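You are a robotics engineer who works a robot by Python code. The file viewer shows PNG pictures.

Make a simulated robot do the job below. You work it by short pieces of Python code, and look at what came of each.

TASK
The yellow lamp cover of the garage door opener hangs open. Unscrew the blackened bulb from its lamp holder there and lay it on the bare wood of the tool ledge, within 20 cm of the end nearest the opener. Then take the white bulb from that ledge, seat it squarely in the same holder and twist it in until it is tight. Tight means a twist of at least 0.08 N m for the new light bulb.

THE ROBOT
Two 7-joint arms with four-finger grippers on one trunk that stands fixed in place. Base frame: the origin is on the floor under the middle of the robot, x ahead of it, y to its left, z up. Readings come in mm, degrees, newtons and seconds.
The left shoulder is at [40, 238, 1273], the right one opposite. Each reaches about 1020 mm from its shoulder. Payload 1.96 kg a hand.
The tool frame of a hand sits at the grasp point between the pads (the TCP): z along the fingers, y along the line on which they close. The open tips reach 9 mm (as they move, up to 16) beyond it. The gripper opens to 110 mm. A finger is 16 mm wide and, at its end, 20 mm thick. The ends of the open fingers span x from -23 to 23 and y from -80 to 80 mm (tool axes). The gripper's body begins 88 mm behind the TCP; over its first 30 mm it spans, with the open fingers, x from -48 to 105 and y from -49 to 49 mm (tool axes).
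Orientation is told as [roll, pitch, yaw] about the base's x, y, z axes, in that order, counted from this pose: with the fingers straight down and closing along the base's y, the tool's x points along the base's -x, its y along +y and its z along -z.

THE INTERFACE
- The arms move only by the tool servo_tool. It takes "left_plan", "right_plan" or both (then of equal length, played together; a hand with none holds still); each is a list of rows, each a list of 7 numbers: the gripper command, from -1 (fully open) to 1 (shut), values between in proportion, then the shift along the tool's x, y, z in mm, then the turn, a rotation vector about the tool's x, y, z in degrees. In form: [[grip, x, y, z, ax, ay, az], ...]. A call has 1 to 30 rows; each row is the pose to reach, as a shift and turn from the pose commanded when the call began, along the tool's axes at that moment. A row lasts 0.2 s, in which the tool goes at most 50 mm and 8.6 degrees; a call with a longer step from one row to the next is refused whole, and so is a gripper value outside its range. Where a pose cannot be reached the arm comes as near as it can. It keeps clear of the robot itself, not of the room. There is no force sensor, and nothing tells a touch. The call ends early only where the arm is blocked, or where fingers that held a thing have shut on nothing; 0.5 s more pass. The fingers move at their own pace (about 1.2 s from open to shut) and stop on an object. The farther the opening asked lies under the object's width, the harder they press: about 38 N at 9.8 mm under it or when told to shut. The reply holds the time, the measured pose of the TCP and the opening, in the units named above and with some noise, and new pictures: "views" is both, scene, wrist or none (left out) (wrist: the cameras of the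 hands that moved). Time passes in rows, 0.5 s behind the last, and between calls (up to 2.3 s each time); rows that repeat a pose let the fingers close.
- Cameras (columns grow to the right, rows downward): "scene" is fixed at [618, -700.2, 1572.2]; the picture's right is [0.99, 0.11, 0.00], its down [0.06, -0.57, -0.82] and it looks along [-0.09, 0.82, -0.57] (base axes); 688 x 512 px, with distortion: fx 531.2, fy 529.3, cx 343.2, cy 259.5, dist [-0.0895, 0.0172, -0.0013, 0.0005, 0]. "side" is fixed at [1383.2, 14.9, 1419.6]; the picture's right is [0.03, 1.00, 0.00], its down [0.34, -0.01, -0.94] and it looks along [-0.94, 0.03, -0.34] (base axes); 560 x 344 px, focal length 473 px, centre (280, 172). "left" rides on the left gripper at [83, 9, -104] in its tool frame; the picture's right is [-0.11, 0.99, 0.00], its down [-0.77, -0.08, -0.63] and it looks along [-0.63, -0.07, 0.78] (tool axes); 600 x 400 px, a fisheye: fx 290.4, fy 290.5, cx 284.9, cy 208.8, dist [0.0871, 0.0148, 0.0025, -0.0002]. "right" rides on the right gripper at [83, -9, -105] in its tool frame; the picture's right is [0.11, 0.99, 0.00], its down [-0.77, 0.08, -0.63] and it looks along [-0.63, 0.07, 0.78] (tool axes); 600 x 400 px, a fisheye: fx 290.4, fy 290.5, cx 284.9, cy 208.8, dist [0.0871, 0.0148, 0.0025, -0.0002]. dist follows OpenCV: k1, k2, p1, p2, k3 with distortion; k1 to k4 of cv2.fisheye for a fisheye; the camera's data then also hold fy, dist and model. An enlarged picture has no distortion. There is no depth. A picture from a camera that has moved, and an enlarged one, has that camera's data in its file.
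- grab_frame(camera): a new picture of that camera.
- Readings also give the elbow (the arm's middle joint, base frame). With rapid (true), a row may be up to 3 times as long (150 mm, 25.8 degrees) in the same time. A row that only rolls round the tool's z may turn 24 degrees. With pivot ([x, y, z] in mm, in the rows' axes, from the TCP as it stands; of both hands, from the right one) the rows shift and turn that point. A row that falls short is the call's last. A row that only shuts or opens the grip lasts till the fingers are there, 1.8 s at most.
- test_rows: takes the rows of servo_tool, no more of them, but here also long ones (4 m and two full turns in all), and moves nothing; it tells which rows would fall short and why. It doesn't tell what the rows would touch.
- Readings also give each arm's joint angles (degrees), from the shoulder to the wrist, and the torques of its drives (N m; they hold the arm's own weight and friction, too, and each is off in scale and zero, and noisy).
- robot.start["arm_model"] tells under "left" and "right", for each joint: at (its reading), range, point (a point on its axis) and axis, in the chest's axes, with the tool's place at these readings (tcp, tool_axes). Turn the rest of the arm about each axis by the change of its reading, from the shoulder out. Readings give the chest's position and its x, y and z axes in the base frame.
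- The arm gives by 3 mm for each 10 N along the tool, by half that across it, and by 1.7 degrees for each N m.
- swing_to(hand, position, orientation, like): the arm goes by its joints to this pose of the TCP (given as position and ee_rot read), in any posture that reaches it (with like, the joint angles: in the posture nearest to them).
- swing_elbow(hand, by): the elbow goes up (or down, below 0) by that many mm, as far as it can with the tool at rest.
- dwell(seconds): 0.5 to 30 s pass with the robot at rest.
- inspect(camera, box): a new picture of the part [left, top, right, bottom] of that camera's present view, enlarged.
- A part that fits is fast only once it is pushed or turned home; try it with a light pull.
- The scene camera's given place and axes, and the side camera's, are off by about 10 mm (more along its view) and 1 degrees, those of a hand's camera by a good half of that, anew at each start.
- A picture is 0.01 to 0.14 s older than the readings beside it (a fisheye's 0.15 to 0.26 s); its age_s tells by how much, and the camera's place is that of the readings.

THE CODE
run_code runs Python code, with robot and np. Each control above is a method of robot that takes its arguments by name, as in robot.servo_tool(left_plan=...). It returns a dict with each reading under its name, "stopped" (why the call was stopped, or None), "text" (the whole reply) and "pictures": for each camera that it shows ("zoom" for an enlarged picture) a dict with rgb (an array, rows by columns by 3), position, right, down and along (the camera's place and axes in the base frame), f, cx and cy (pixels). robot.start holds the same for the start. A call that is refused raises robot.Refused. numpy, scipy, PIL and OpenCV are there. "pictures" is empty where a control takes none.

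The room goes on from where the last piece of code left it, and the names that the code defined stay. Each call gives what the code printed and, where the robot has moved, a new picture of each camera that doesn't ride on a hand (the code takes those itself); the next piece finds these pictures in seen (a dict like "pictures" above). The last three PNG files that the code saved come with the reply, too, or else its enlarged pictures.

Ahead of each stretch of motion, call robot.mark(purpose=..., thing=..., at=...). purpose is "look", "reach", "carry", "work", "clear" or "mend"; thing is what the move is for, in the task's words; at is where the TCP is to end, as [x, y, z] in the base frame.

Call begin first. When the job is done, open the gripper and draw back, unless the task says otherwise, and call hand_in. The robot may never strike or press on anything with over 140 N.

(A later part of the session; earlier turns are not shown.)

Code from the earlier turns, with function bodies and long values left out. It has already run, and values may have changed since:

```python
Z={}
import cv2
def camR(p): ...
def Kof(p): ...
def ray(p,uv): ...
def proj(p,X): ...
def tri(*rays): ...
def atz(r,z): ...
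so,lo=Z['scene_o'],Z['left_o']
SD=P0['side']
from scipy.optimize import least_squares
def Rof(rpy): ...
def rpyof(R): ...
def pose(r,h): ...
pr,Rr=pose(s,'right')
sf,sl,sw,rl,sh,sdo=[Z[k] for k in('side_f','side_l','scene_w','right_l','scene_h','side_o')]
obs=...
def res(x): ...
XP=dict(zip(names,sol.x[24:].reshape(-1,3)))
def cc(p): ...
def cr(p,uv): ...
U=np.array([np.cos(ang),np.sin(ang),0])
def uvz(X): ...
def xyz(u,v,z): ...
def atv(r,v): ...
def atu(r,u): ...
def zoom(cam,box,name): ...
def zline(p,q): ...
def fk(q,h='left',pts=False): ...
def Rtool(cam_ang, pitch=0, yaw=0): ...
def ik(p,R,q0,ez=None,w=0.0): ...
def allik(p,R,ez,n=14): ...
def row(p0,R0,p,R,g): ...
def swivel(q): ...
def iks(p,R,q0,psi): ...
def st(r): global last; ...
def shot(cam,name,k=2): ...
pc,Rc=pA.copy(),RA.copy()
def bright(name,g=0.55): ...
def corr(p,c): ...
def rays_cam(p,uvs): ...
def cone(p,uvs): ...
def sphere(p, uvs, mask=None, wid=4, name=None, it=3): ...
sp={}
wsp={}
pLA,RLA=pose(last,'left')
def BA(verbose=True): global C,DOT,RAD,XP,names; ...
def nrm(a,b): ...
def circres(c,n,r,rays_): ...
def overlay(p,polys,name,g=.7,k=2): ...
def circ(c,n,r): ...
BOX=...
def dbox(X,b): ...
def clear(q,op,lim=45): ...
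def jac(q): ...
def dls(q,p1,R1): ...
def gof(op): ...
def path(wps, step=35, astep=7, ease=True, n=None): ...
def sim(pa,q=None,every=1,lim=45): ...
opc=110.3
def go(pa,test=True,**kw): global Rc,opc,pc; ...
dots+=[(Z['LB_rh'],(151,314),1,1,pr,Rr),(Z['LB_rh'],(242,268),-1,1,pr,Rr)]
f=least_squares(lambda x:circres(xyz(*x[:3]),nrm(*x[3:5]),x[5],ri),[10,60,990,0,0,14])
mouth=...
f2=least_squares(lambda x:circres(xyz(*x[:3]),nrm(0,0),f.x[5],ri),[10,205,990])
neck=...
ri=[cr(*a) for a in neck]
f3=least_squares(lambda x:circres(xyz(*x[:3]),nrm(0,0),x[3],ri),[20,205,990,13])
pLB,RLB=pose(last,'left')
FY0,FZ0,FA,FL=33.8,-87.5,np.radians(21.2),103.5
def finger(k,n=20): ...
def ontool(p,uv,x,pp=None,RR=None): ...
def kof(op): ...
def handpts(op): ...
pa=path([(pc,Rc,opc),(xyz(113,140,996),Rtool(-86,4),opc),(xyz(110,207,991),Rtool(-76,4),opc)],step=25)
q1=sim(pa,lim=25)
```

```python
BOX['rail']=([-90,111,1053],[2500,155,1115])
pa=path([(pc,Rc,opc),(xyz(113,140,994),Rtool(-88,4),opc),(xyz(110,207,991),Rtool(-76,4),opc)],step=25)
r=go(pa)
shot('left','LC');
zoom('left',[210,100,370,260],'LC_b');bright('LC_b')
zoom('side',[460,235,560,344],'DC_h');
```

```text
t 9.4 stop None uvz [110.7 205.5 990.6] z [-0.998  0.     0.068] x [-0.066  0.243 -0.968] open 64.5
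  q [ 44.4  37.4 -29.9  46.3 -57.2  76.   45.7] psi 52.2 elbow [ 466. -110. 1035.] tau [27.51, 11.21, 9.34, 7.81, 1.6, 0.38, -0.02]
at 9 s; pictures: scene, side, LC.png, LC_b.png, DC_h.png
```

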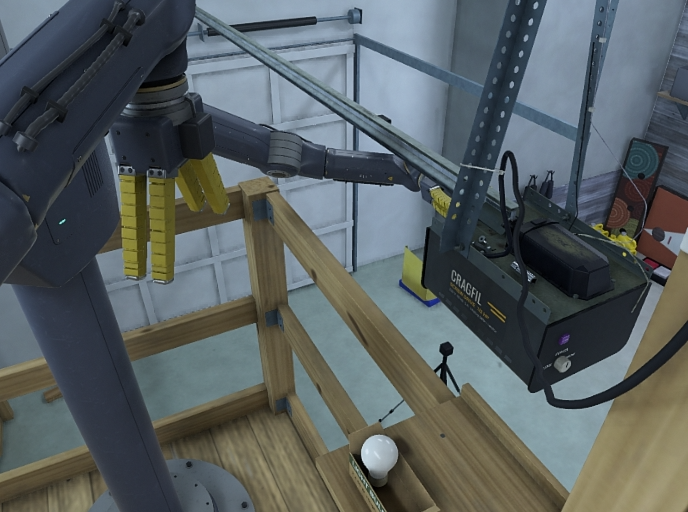

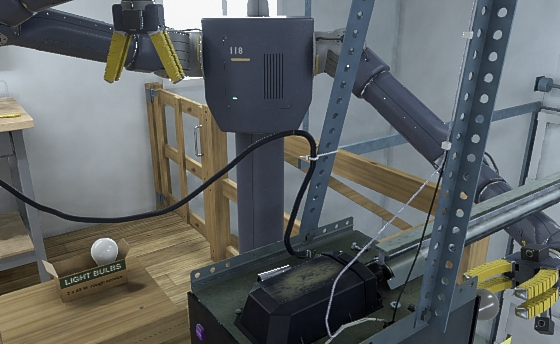

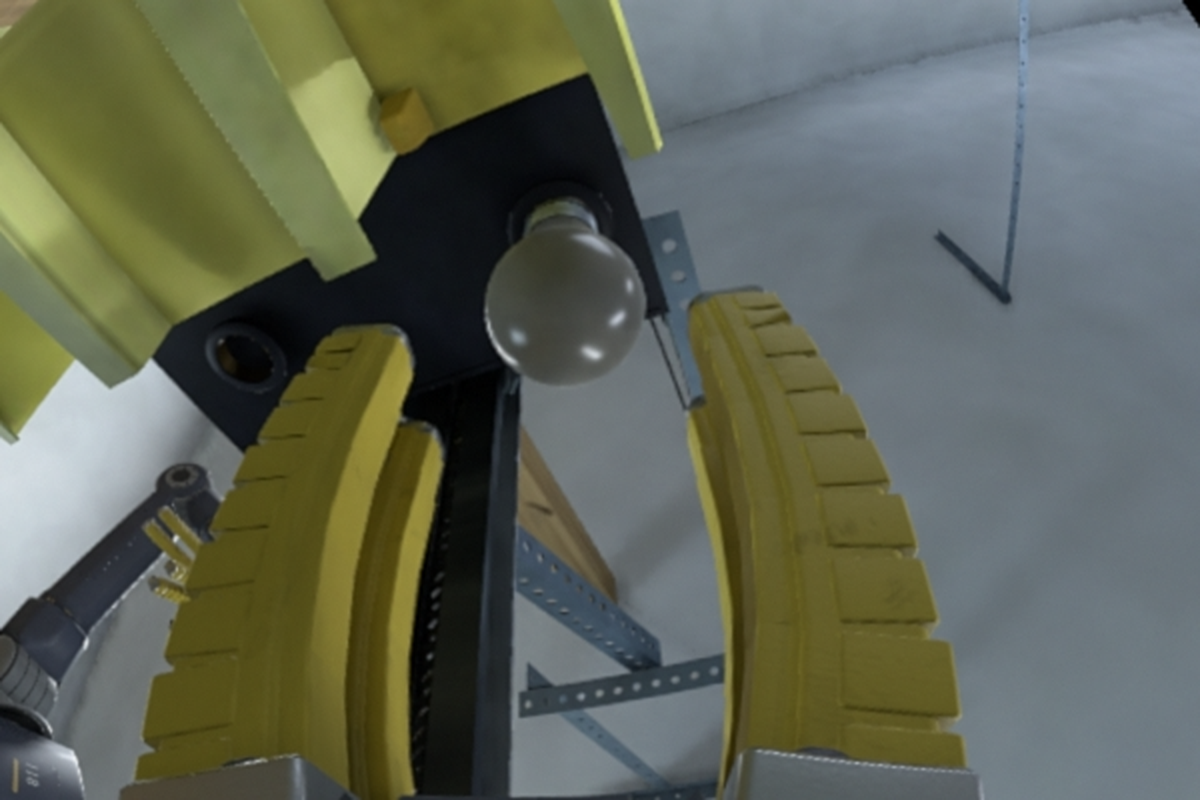

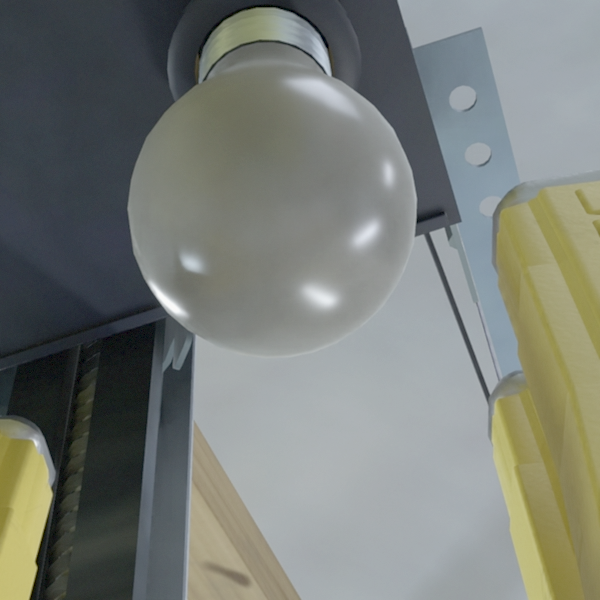

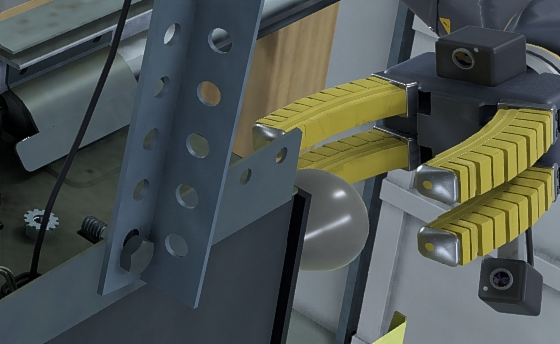

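```python
pLC,RLC=pose(last,'left')
zoom('left',[140,20,350,170],'LC_c');bright('LC_c')
zoom('left',[248,80,314,135],'LC_b2');bright('LC_b2')
zoom('left',[0,140,150,230],'LC_s');bright('LC_s')
```

```text
at 9 s; pictures: LC_c.png, LC_b2.png, LC_s.png
```

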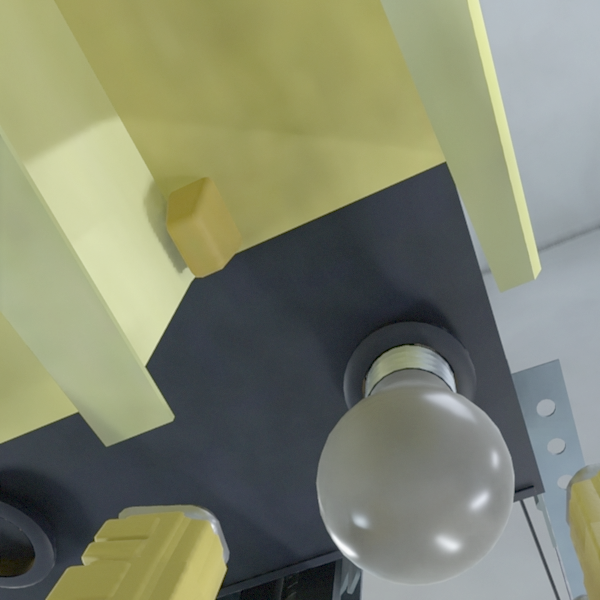

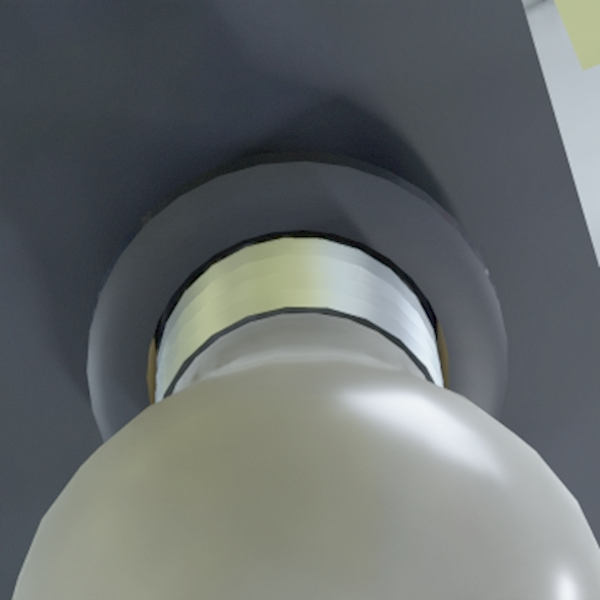

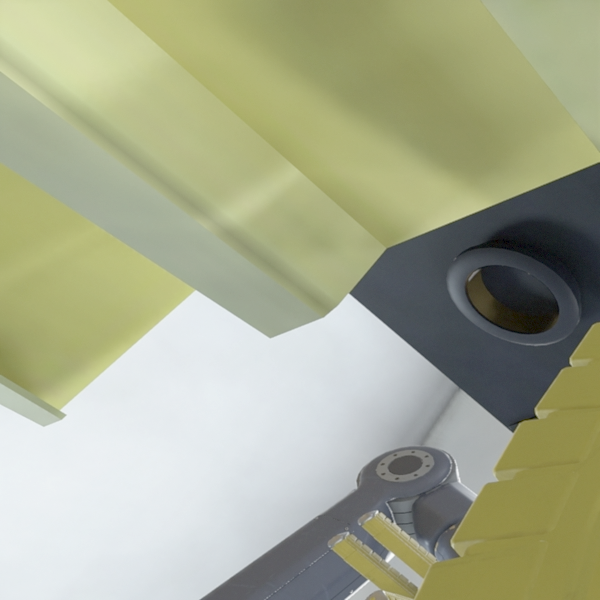

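```python
sp['LC']=(Z['LC_b'],)+sphere(Z['LC_b'],[(395,130),(417,210),(385,297),(280,356),(170,315),(128,210),(146,138)])
print(sp['LC'][1:])
obs['ob']=[(v[0],v[1]) for k,v in sp.items()]
obs['lip3']+=[(Z['LC_c'],(173,421))];obs['lip3a']+=[(Z['LC_c'],(106,447))]
obs['lip4']+=[(Z['LC_c'],(536,280))];obs['lip4a']+=[(Z['LC_c'],(501,292))]
obs['lip2']+=[(Z['LC_s'],(322,318))];obs['lip2a']+=[(Z['LC_s'],(271,338))]
obs['lip1']+=[(Z['LC_s'],(61,421))];obs['lip1a']+=[(Z['LC_s'],(44,427))]
obs['ftf']=[(Z['LB_b'],(0,0))][:0]+[(Z['LC_b'],(461,221)),(Z['side_b'],(289,179))]
BA()
mouth+=[(Z['LC_b2'],q) for q in [(147,385),(160,322),(215,255),(300,230),(380,255),(436,320),(450,370)]]
ri=[cr(*a) for a in mouth]
f2=least_squares(lambda x:circres(xyz(*x[:3]),nrm(0,0),x[3],ri),[10,205,990,14]);print('far',f2.x,f2.fun.round(1))
neck+=[(Z['LC_b2'],q) for q in [(168,390),(200,347),(250,319),(300,310),(360,320),(410,352),(432,382)]]
ri=[cr(*a) for a in neck]
f3=least_squares(lambda x:circres(xyz(*x[:3]),nrm(0,0),x[3],ri),[20,205,990,13]);print('neck',f3.x,f3.fun.round(1))
print('dots side',[ontool(Z['DC_h'],q,x,pLC,RLC) for q,x in [((427,185),-14.9),((429,246),14.9)]])
```

```text
(array([271.63 , 212.635]), np.float64(0.13609896589891463), np.int64(58), np.float64(0.7254685335387847))
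{'scene': array([-4.628, -7.29 , 11.595, -0.289, -0.705,  0.15 ]), 'side': array([-0.692,  3.353, -1.111,  0.002,  0.47 ,  0.011]), 'left': array([ 1.969, -1.055, -2.749, -0.19 ,  0.255,  0.337]), 'right': array([-2.911,  7.583,  1.005,  0.253,  0.491,  0.703])} [14.913 71.153  8.082] 23.28919957973468 [('c1scene', 4.2), ('c1right', 1.8), ('c2left', 1.6), ('obleft', 1.6), ('fhleft', 1.6), ('lip1left', 1.9), ('lip1left', 3.2), ('lip1left', 2.0), ('lip1aleft', 2.0), ('lip1aleft', 2.2), ('lip1aleft', 1.7), ('lip2left', 2.0), ('lip2left', 2.0), ('lip4left', 2.7), ('lip4left', 2.0), ('lip4aleft', 2.5), ('lip4aleft', 1.6), ('ftnleft', 3.1), ('dotleft', 3.0), ('dotleft', 2.7), ('dt', 2.3), ('radwbscene', 1.7), ('priorscene', 2.4), ('priorleft', 1.7), ('priorright', 3.4)]
h1 [-296.2    2.4 1068. ]
h2 [-274.2    2.2 1068.1]
h3 [-249.2    2.3 1068. ]
h4 [-204.7    2.4 1068.1]
h6 [ -71.2    3.2 1068.1]
h7 [ -46.     3.6 1068.2]
h8 [ -22.2    3.8 1068.5]
nail [-320.3 -178.9  918.8]
wb [-339.3 -299.1  981.7]
c1 [-264.7 -361.4  914.4]
c2 [-271.2  -99.7  942.6]
btn [-315.8   41.1 1009.1]
ob [ 64.9 208.5 989.6]
bx2 [-426.7 -271.8  969.3]
fh [ -20.   233.3 1070.8]
fh2 [ -43.6  232.7 1069.9]
lip1 [ 97.1  25.7 944.1]
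lip1a [ 97.1  20.3 944. ]
lip2 [ 97.4  98.2 943.6]
lip3 [ 96.7 180.6 943.3]
lip4 [ 95.1 245.1 943.2]
lip4a [ 95.9 239.4 942.9]
ftf [   2.   237.2 1046. ]
lip2a [ 97.3  84.9 943.6]
lip3a [ 97.  166.9 943.3]
ftn [  -0.7    1.4 1048.8]
far [ 13.116 208.368 989.681  13.872] [ 0.3  0.4  0.5  0.4  0.7  0.4 -0.1  0.1  0.1 -0.2 -0.5 -0.6 -0.4 -0.2 -0.1  0.1 -0.2 -0.2 -0.2 -0.3 -0.2  0.2]
neck [ 26.527 208.337 989.815  12.729] [ 0.5  0.6  0.9  0.5  0.3  0.2  0.4 -0.1 -0.3 -0.3 -0.6 -0.6 -0.3 -0.  -0.1 -0.3 -0.3 -0.2 -0.   0.1]
dots side [array([-14.9  ,  42.523,  19.372]), array([14.9  , 41.987, 18.385])]
at 9 s; pictures: none, as the robot has not moved
```

```python
AV,AZ,UB=208.6,989.8,64.7
BOX.update({'w2':([0,96,845],[97,98.5,944]),'l2':([94,85,845],[97.5,98.5,944]),'w3':([0,167,845],[97,169,943.4]),'l3':([94.5,167,845],[97,180.8,943.4]),'w4':([0,243.5,845],[96,245.5,943.2]),'l4':([93.5,239.5,845],[96,245.5,943.1])})
r=robot.swing_elbow(hand='left',by=-24);p,R=st(r);print(r['text'][:200])
OFF=np.array([0,1.0,0.2])
def ax(u,dv=0,dz=0): return xyz(u+OFF[0],AV+dv+OFF[1],AZ+dz+OFF[2])
pa=path([(pc,Rc,opc),(ax(92),Rtool(-72,1.5),60),(ax(UB+1),Rtool(-70),57)],step=15)
q1=sim(pa,lim=20)
```

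```text
t 10.3 stop None uvz [111.  205.7 990.9] z [-0.998 -0.001  0.068] x [-0.066  0.243 -0.968] open 64.5
  q [ 42.   32.4 -13.6  46.4 -75.7  82.   49.1] psi 36.4 elbow [ 444. -120. 1015.] tau [27.73, 10.7, 6.63, 9.19, 1.54, 0.27, -0.01]
time: 10.3
left_position: [772.7, 374.7, 990.9]
left_ee_rot: [105.6, -75.4, -161.2]
left_opening: 64.5
left_joint angles: [42.0, 32.4, -13.6, 46.4, -75.7, 82.0, 49.1]
left_joint torques: [27.73, 10.7,
0 [106. 208. 991.] [ 43.  32. -14.  46. -76.  82.  48.] psi 36 ez 1016 {'hand-w3': 12, 'hand-l3': 12}
1 [ 95. 209. 990.] [ 44.  32. -15.  46. -77.  81.  47.] psi 36 ez 1019 {'hand-w3': 9, 'hand-l3': 9}
2 [ 81. 210. 990.] [ 45.  31. -16.  46. -79.  79.  47.] psi 36 ez 1021 {'hand-w3': 7, 'hand-l3': 7}
3 [ 70. 210. 990.] [ 45.  30. -16.  45. -79.  79.  47.] psi 35 ez 1023 {'fore-rail': 19, 'hand-w3': 7, 'hand-l3': 7}
4 [ 66. 210. 990.] [ 46.  30. -16.  45. -79.  78.  47.] psi 35 ez 1023 {'fore-rail': 19, 'hand-w3': 7, 'hand-l3': 7}
at 10 s; pictures: scene, side
```

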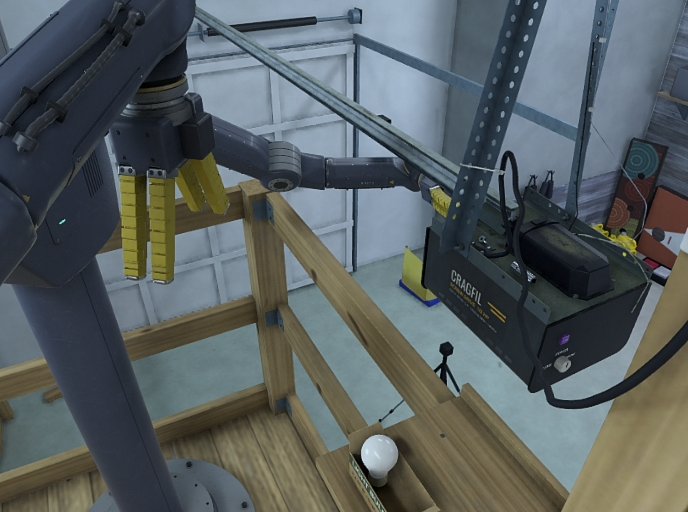

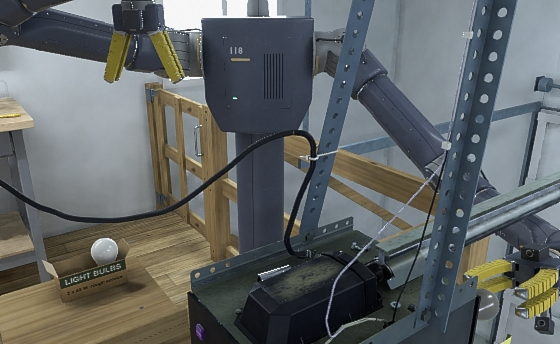

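```python
r=go(pa)
pD,RD=pose(last,'left')
shot('left','LD');
zoom('left',[190,95,380,285],'LD_b');bright('LD_b')
zoom('side',[455,250,555,344],'DD_h');
```

```text
t 11.6 stop None uvz [ 64.9 210.6 990.1] z [-1.    -0.001  0.005] x [-0.005  0.344 -0.939] open 58.2
  q [ 45.7  29.8 -16.9  44.5 -78.7  78.4  46.2] psi 35.7 elbow [ 414. -109. 1024.] tau [28.69, 9.05, 7.62, 8.83, 1.44, 0.32, -0.01]
at 12 s; pictures: scene, side, LD.png, LD_b.png, DD_h.png
```

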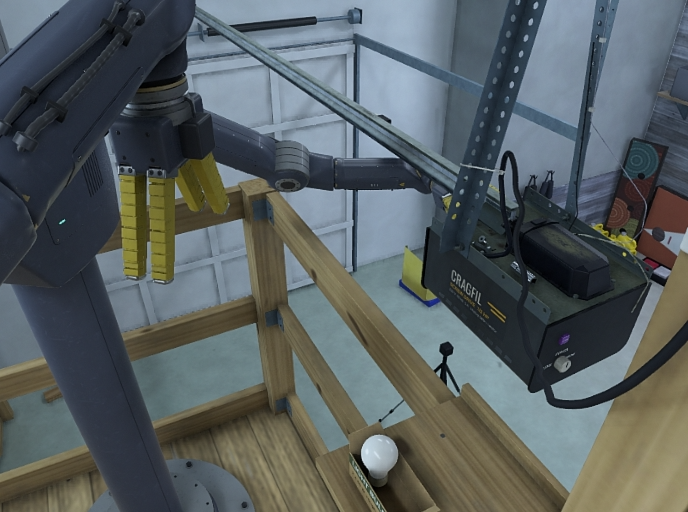

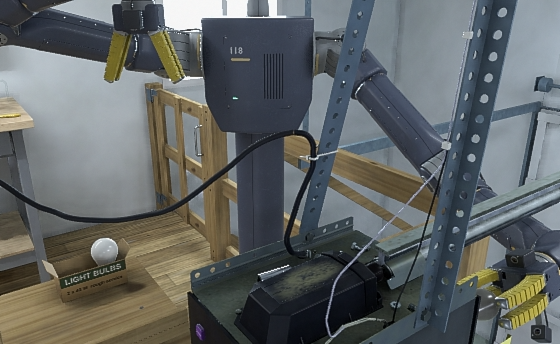

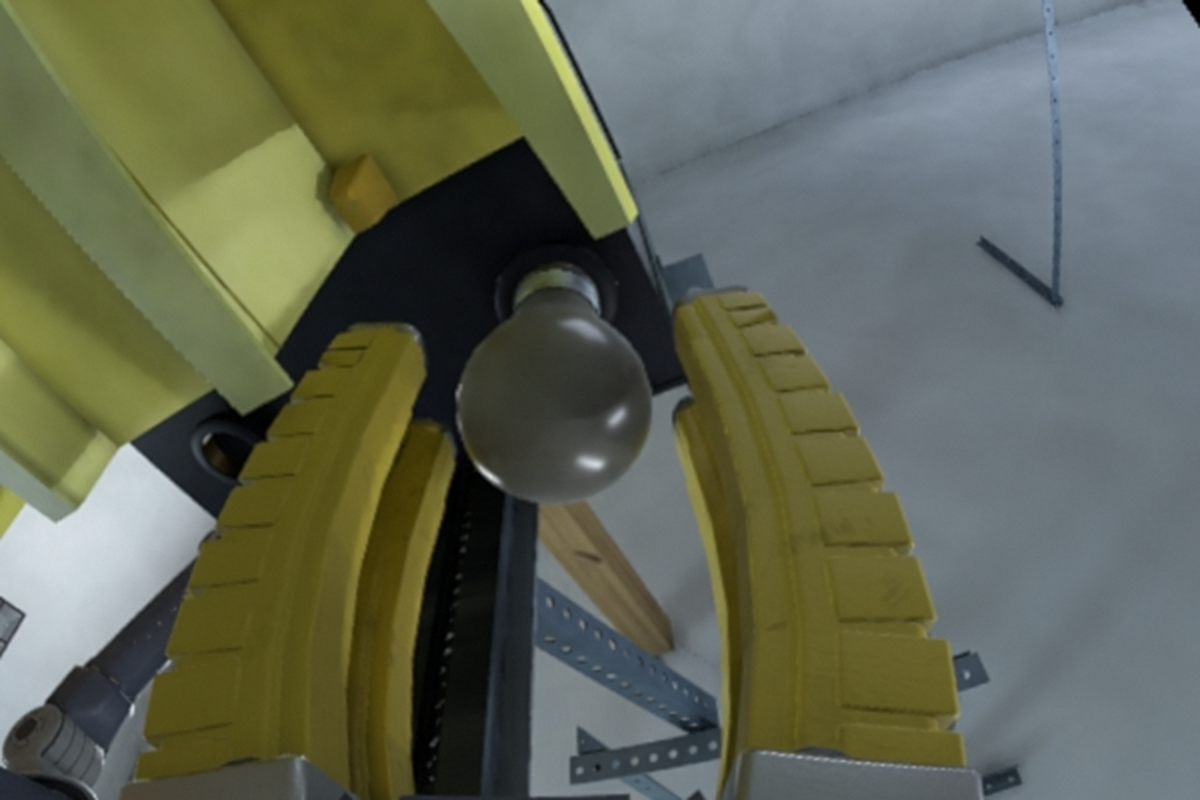

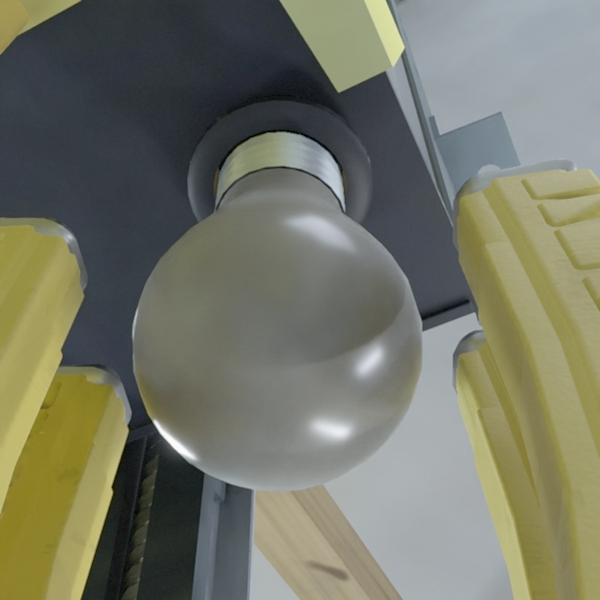

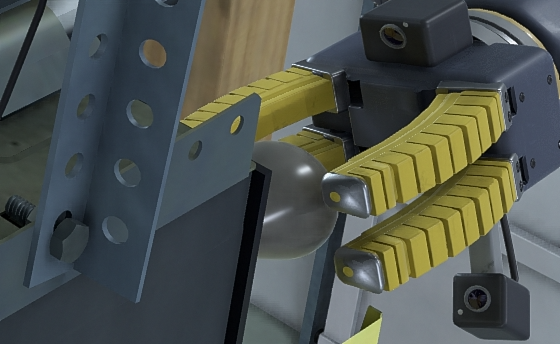

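```python
def outline(p,X,rad,a0,a1,n=7):
    q=cc(p);d=X-q['position'];D=np.linalg.norm(d);d/=D;al=np.arcsin(rad/D)
    e1=np.cross(q['down'],d);e1/=np.linalg.norm(e1);e2=np.cross(d,e1);t=np.radians(np.linspace(a0,a1,n))
    return proj(q,q['position']+100*(np.cos(al)*d+np.sin(al)*(np.outer(np.cos(t),e1)+np.outer(np.sin(t),e2))))
def bulb3d(p,X,a0=-30,a1=210,wid=10,name=None):
    c,a,n,sd=sphere(p,outline(p,X,RAD,a0,a1),wid=wid,name=name,it=2)
    o,d=cr(p,c);X=o+d*RAD/np.sin(a)
    c,a,n,sd=sphere(p,outline(p,X,RAD,a0,a1),wid=3,name=name,it=2)
    o,d=cr(p,c);return o+d*RAD/np.sin(a),n,sd
X,n,sd=bulb3d(Z['LD_b'],XP['ob']);print(uvz(X),RD.T@(X-pD),n,sd)
ri=[cr(Z['LD_b'],q) for q in [(214,190),(222,163),(245,140),(279,129),(315,139),(338,163),(345,187)]]
f2=least_squares(lambda x:circres(xyz(13.1,*x[:2]),nrm(0,0),x[2],ri),[205,990,14]);print('far',f2.x,f2.fun.round(1))
print('lip4a',uvz(atu(cr(Z['LD_b'],(340,92)),95.7)),'lip3',uvz(atu(cr(Z['LD'],(146.5,193)),96.7)))
print('dots side',[ontool(Z['DD_h'],q,x,pD,RD) for q,x in [((335,198),-14.9),((348,271),14.9)]])
print([ontool(Z['LD_b'],q,x,pD,RD) for q,x in [((86,285),7),((456,235),7),((132,415),-23),((453,370),-15)]])
```

```text
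[ 62.893 209.079 989.525] [ 0.022 -1.642  2.051] 60 1.8786352045075028
far [210.379 986.896  13.337] [ 0.2 -0.2 -0.2  0.2  0.1 -0.1 -0. ]
lip4a [ 95.7   240.945 941.238] lip3 [ 96.7   185.748 940.327]
dots side [array([-14.9  ,  37.811,  19.21 ]), array([14.9  , 36.963, 17.832])]
[array([  7.   , -34.383,  17.65 ]), array([ 7.   , 30.162, 22.463]), array([-23.   , -33.132,  16.533]), array([-15.   ,  28.326,  12.454])]
at 12 s; pictures: none, as the robot has not moved
```

```python
old=Z['LD_b']
zoom('left',[190,95,380,285],'LD_b2')
print(old['position'],Z['LD_b2']['position'],old['along'],Z['LD_b2']['along'],old['age_s'])
g=lambda p:cv2.cvtColor(p['rgb'],cv2.COLOR_RGB2GRAY).astype(np.float32)
print(cv2.phaseCorrelate(g(old)[:250,150:420],g(Z['LD_b2'])[:250,150:420]))
X,n,sd=bulb3d(Z['LD_b2'],XP['ob'],name='fit.png');print(uvz(X),RD.T@(X-pD),n,sd)
overlay(Z['LD_b2'],[(circ(xyz(13.1,208.4,989.7),U,13.87),(255,0,0)),(circ(xyz(26.5,208.4,989.7),U,12.73),(255,0,0)),(XP['lip4a'][None],(255,0,0)),(XP['lip4'][None],(255,0,0))],'ov.png')
```

```text
[775.  446.8 913.5] [775.  446.8 913.5] [ 0.2   -0.798  0.568] [ 0.2   -0.798  0.568] 0.239
((0.0049748868351287, 0.001632140151400563), 0.9689431159125435)
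[ 65.04  209.165 988.996] [ 0.538 -1.741 -0.099] 60 1.7268584813396883
at 12 s; pictures: LD_b2.png, fit.png, ov.png
```

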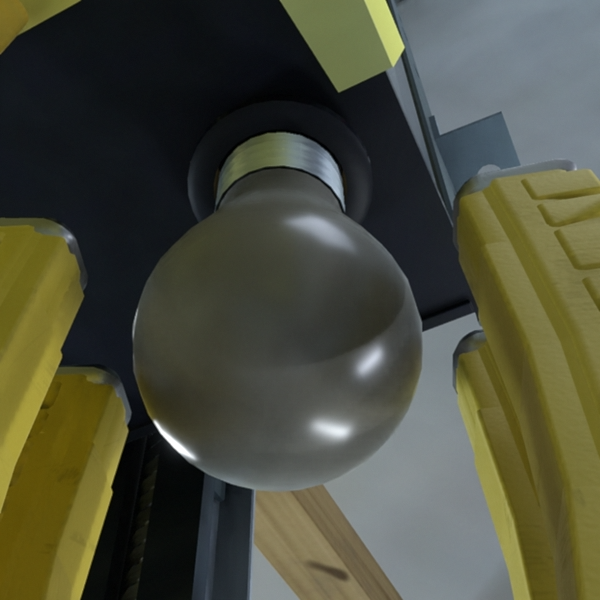

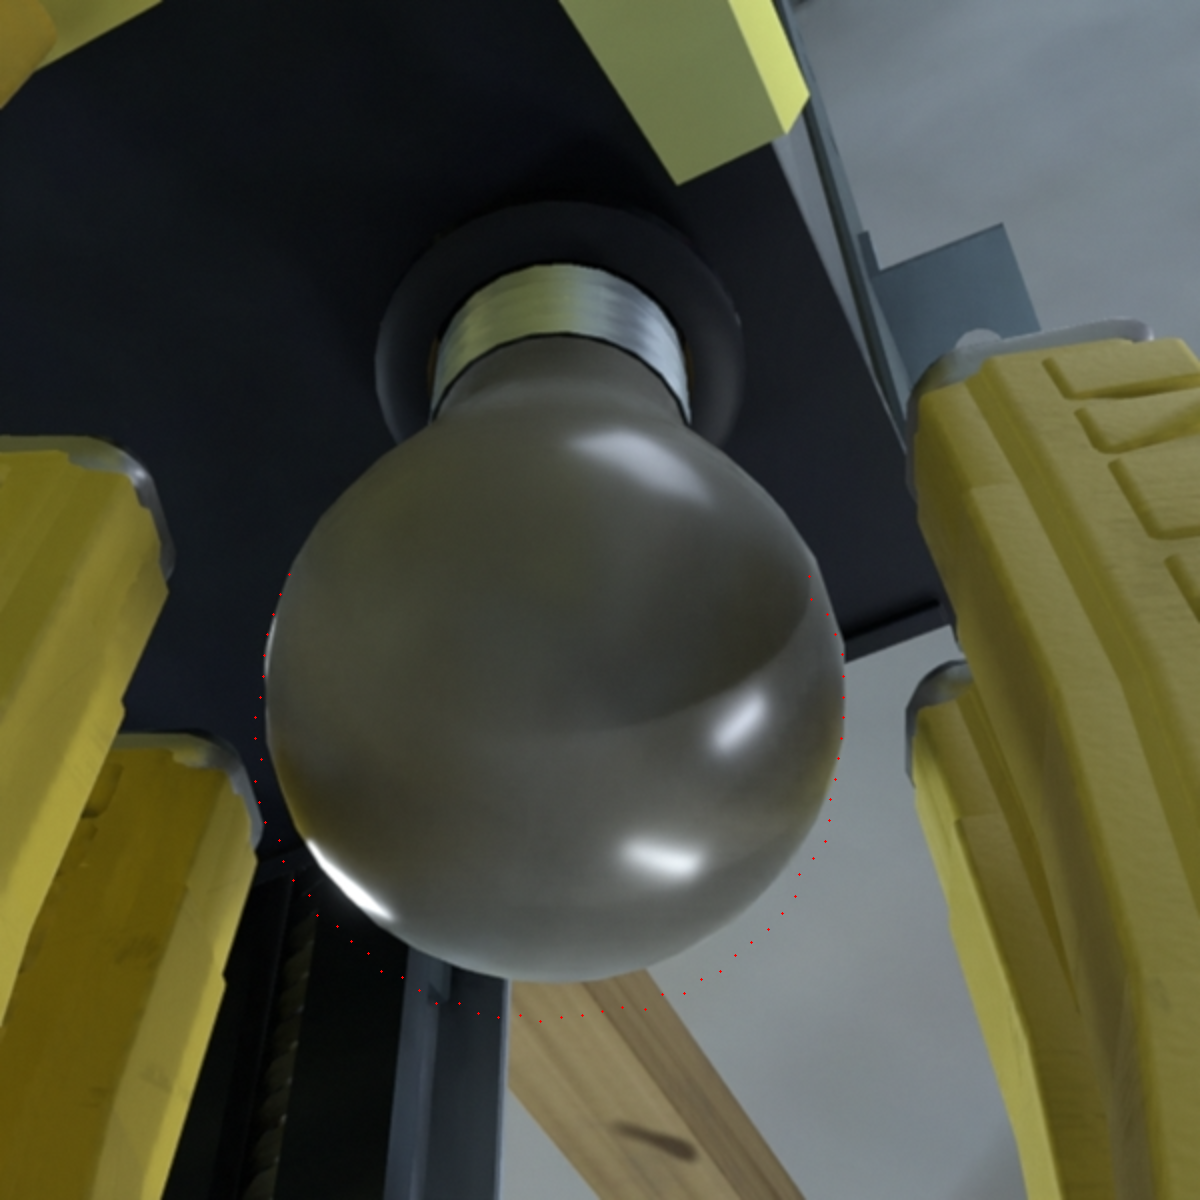

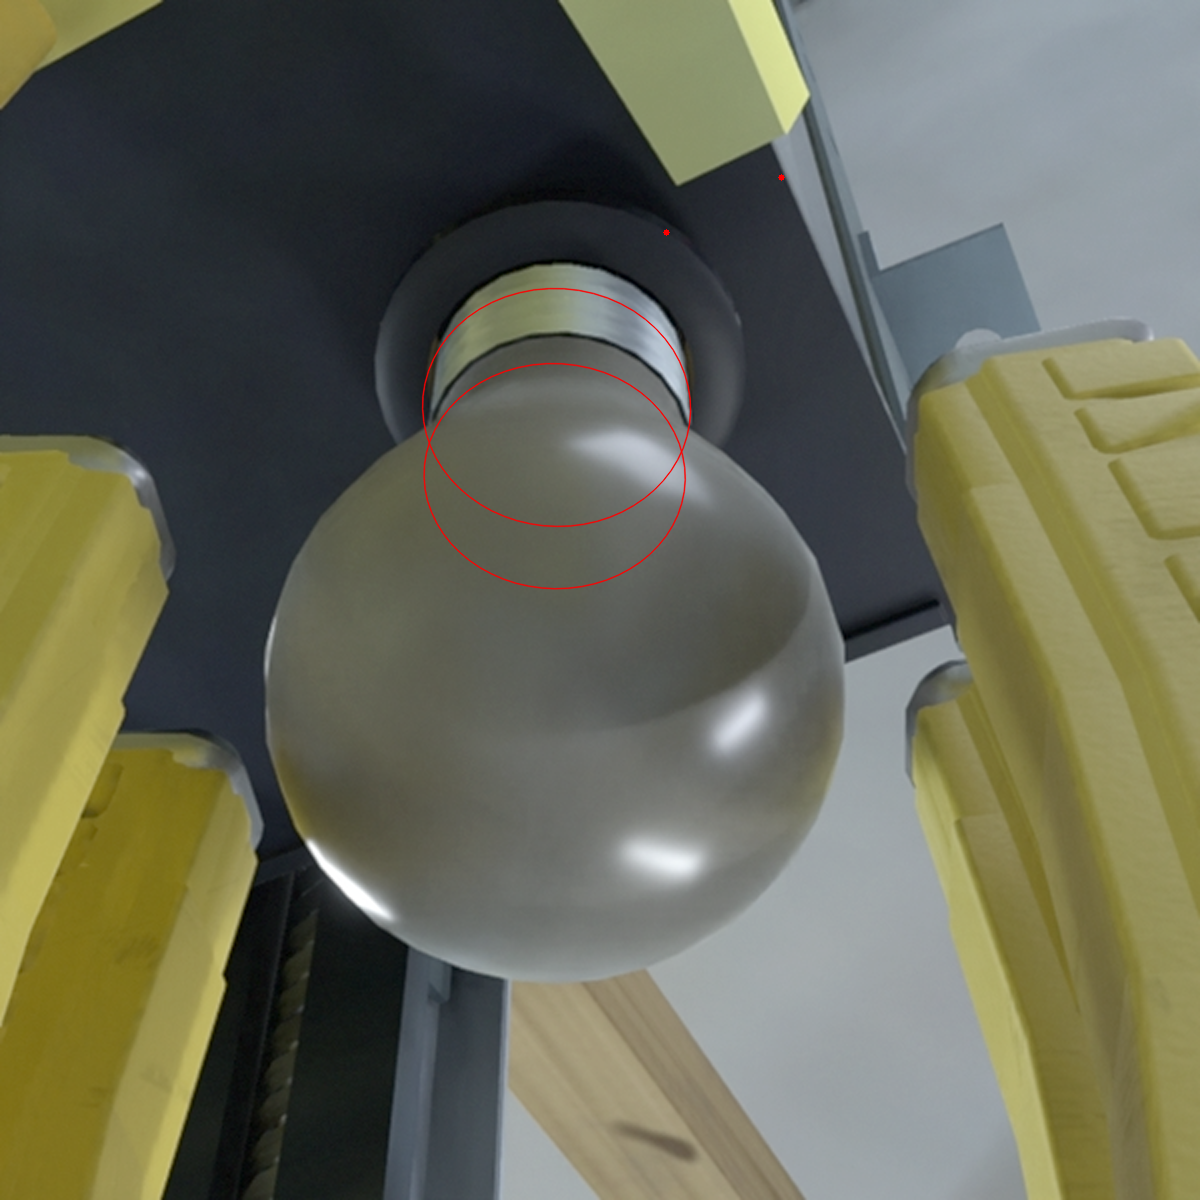

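```python
r=robot.dwell(seconds=0.5);pD,RD=st(r)
zoom('left',[190,95,380,285],'LD_b2')
print(cv2.phaseCorrelate(g(old)[:250,150:420],g(Z['LD_b2'])[:250,150:420]))
overlay(Z['LD_b2'],[(circ(xyz(13.1,208.4,989.7),U,13.87),(255,0,0)),(circ(xyz(26.5,208.4,989.7),U,12.73),(255,0,0)),(XP['lip4a'][None],(255,0,0)),(XP['lip4'][None],(255,0,0))],'LD_b2.png')
```

```text
t 12.1 stop None uvz [ 65.4 210.8 990.1] z [-1.    -0.002  0.004] x [-0.005  0.342 -0.94 ] open 58.2
  q [ 45.7  29.8 -16.8  44.6 -78.7  78.3  46.3] psi 35.6 elbow [ 413. -113. 1025.] tau [29.06, 8.79, 7.03, 9.36, 1.49, 0.33, -0.05]
((0.7906496185045171, 12.563309051174784), 0.574298164763274)
at 12 s; pictures: scene, side, LD_b2.png
```

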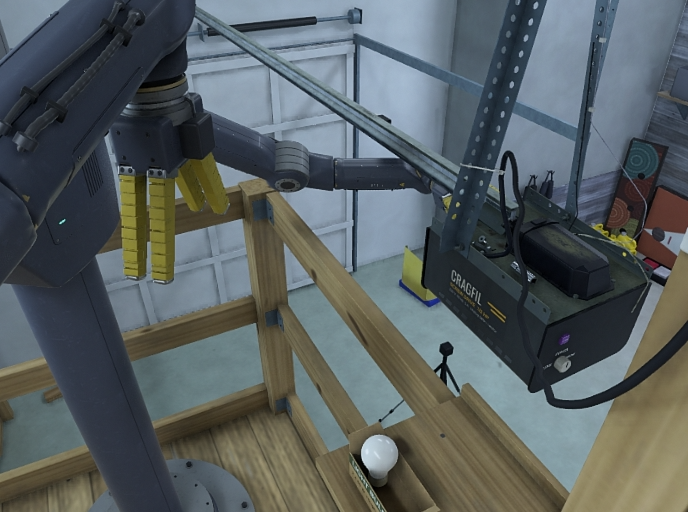

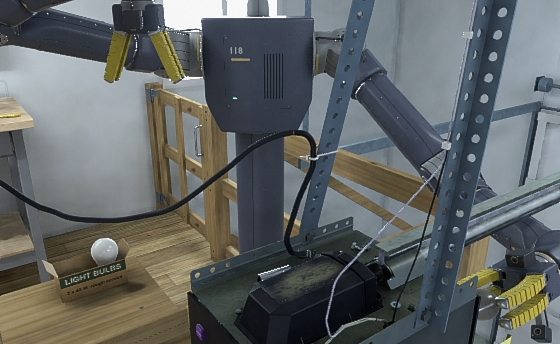

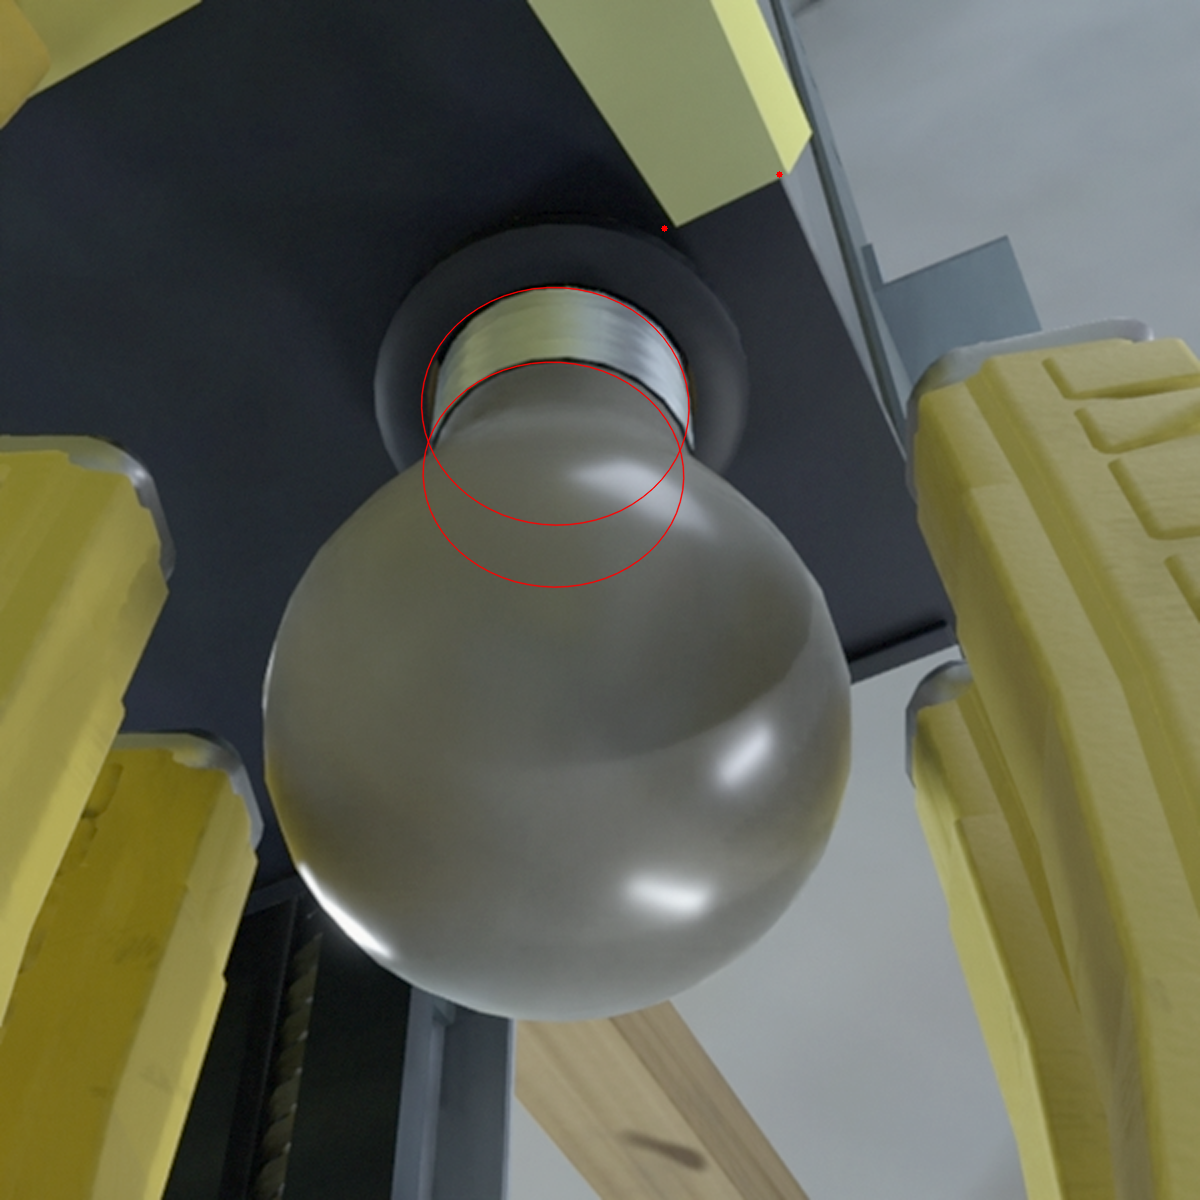

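```python
X,n,sd=bulb3d(Z['LD_b2'],XP['ob']);print(uvz(X),RD.T@(X-pD),n,sd)
zoom('left',[60,150,240,400],'LD_f1');bright('LD_f1',.7)
zoom('left',[320,135,500,400],'LD_f2');bright('LD_f2',.7)
```

```text
[ 65.184 209.564 989.471] [ 0.166 -1.387  0.232] 57 0.5028236723531853
at 12 s; pictures: LD_f1.png, LD_f2.png
```

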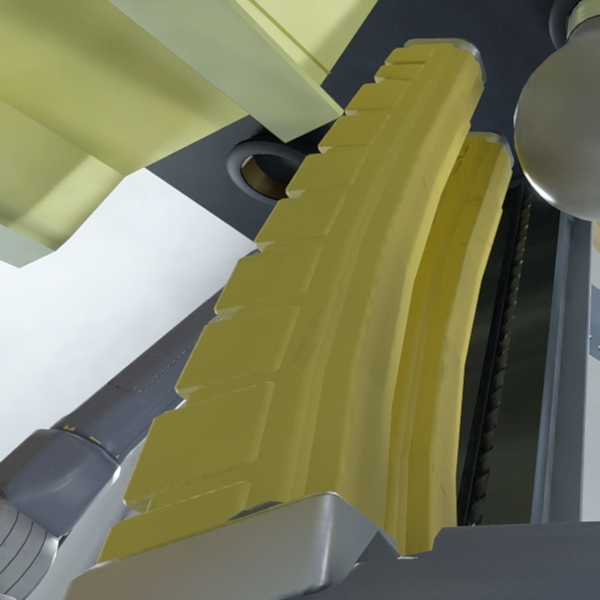

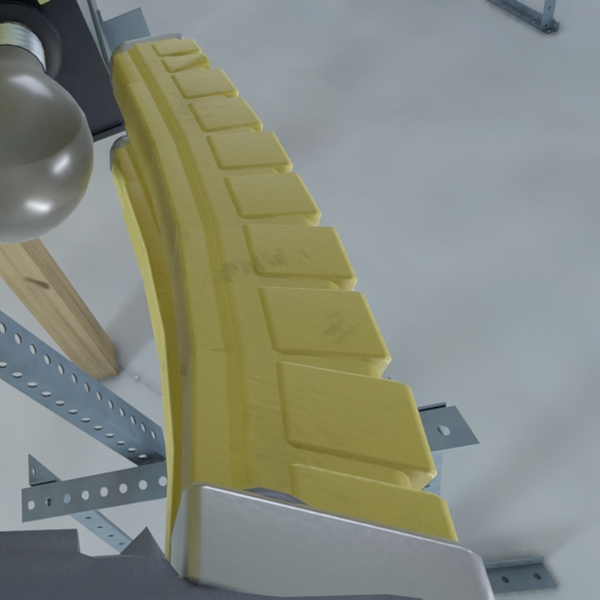

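```python
Lp=[(249,482),(273,382),(299,307),(323,240),(347,194),(371,148),(390,111)]
Rp_=[(292,464),(278,363),(261,287),(245,225),(225,177),(206,136),(188,103)]
for a,b in zip(Lp,Rp_): print(ontool(Z['LD_f1'],a,23,pD,RD),ontool(Z['LD_f2'],b,23,pD,RD))
Lp=[(123,500),(175,388),(215,308),(256,241),(286,190),(318,148),(345,112),(374,77)]
Rp_=[(436,472),(391,360),(357,279),(322,216),(293,166),(262,125),(239,93),(210,62)]
for a,b in zip(Lp,Rp_): print('o',ontool(Z['LD_f1'],a,23,pD,RD),ontool(Z['LD_f2'],b,23,pD,RD))
```

```text
[ 23.    -37.549 -84.524] [ 23.     33.481 -84.661]
[ 23.    -40.608 -73.164] [ 23.     36.367 -73.425]
[ 23.    -42.327 -62.219] [ 23.     38.347 -62.315]
[ 23.    -44.134 -49.86 ] [ 23.     40.085 -50.763]
[ 23.    -44.208 -39.581] [ 23.     40.509 -39.518]
[ 23.    -44.298 -27.235] [ 23.     40.605 -27.762]
[ 23.    -44.454 -15.335] [ 23.     40.167 -16.324]
o [ 23.    -51.672 -85.703] [ 23.     47.355 -86.052]
o [ 23.    -53.954 -73.159] [ 23.     49.498 -73.917]
o [ 23.    -55.639 -61.37 ] [ 23.     51.392 -62.119]
o [ 23.    -56.062 -48.928] [ 23.     52.06  -50.158]
o [ 23.    -56.705 -37.182] [ 23.     52.53  -38.196]
o [ 23.    -55.736 -25.733] [ 23.     51.724 -25.936]
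o [ 23.    -54.857 -14.127] [ 23.     51.196 -14.438]
o [ 23.    -53.139  -0.936] [23.    49.154 -0.852]
at 12 s; pictures: none, as the robot has not moved
```

```python
for nm,pp,RR in [('LA',pLA,RLA),('LB',pLB,RLB),('LC',pLC,RLC),('LD_f1',pD,RD)]:
    print(nm,RR.T@(Z[nm]['position']-pp),(RR.T@camR(Z[nm])).T.round(4).tolist(),RR.T@(cc(Z[nm])['position']-pp))
p=shot('left','LD')
for z,pts in ((Z['LD_f1'],Lp),(Z['LD_f2'],Rp_)):
    print([ (proj(p,(lambda r:r[0]+100*r[1])(ray(z,a)))[0]*2+.5).round(0).tolist() for a in pts])
```

```text
LA [  82.381    8.552 -103.626] [[-0.1063, 0.9943, -0.001], [-0.7717, -0.0832, -0.6305], [-0.627, -0.0662, 0.7762]] [  84.709   10.78  -105.097]
LB [  83.203   10.027 -105.451] [[-0.1053, 0.9945, -0.001], [-0.7731, -0.0825, -0.6288], [-0.6254, -0.0654, 0.7774]] [  85.531   12.252 -106.927]
LC [  83.639    9.141 -104.464] [[-0.1074, 0.9942, 0.0013], [-0.7713, -0.0825, -0.631], [-0.6273, -0.0688, 0.7758]] [  85.966   11.375 -105.929]
LD_f1 [  84.167    8.565 -104.939] [[-0.1078, 0.9942, 0.0007], [-0.7726, -0.0833, -0.6294], [-0.6257, -0.0683, 0.7771]] [  86.49    10.799 -106.41 ]
[[144.0, 737.0], [166.0, 654.0], [189.0, 587.0], [217.0, 527.0], [240.0, 479.0], [267.0, 437.0], [291.0, 401.0], [318.0, 365.0]]
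[[960.0, 714.0], [937.0, 620.0], [914.0, 545.0], [886.0, 482.0], [861.0, 431.0], [831.0, 387.0], [808.0, 352.0], [778.0, 319.0]]
at 12 s; pictures: LD.png
```

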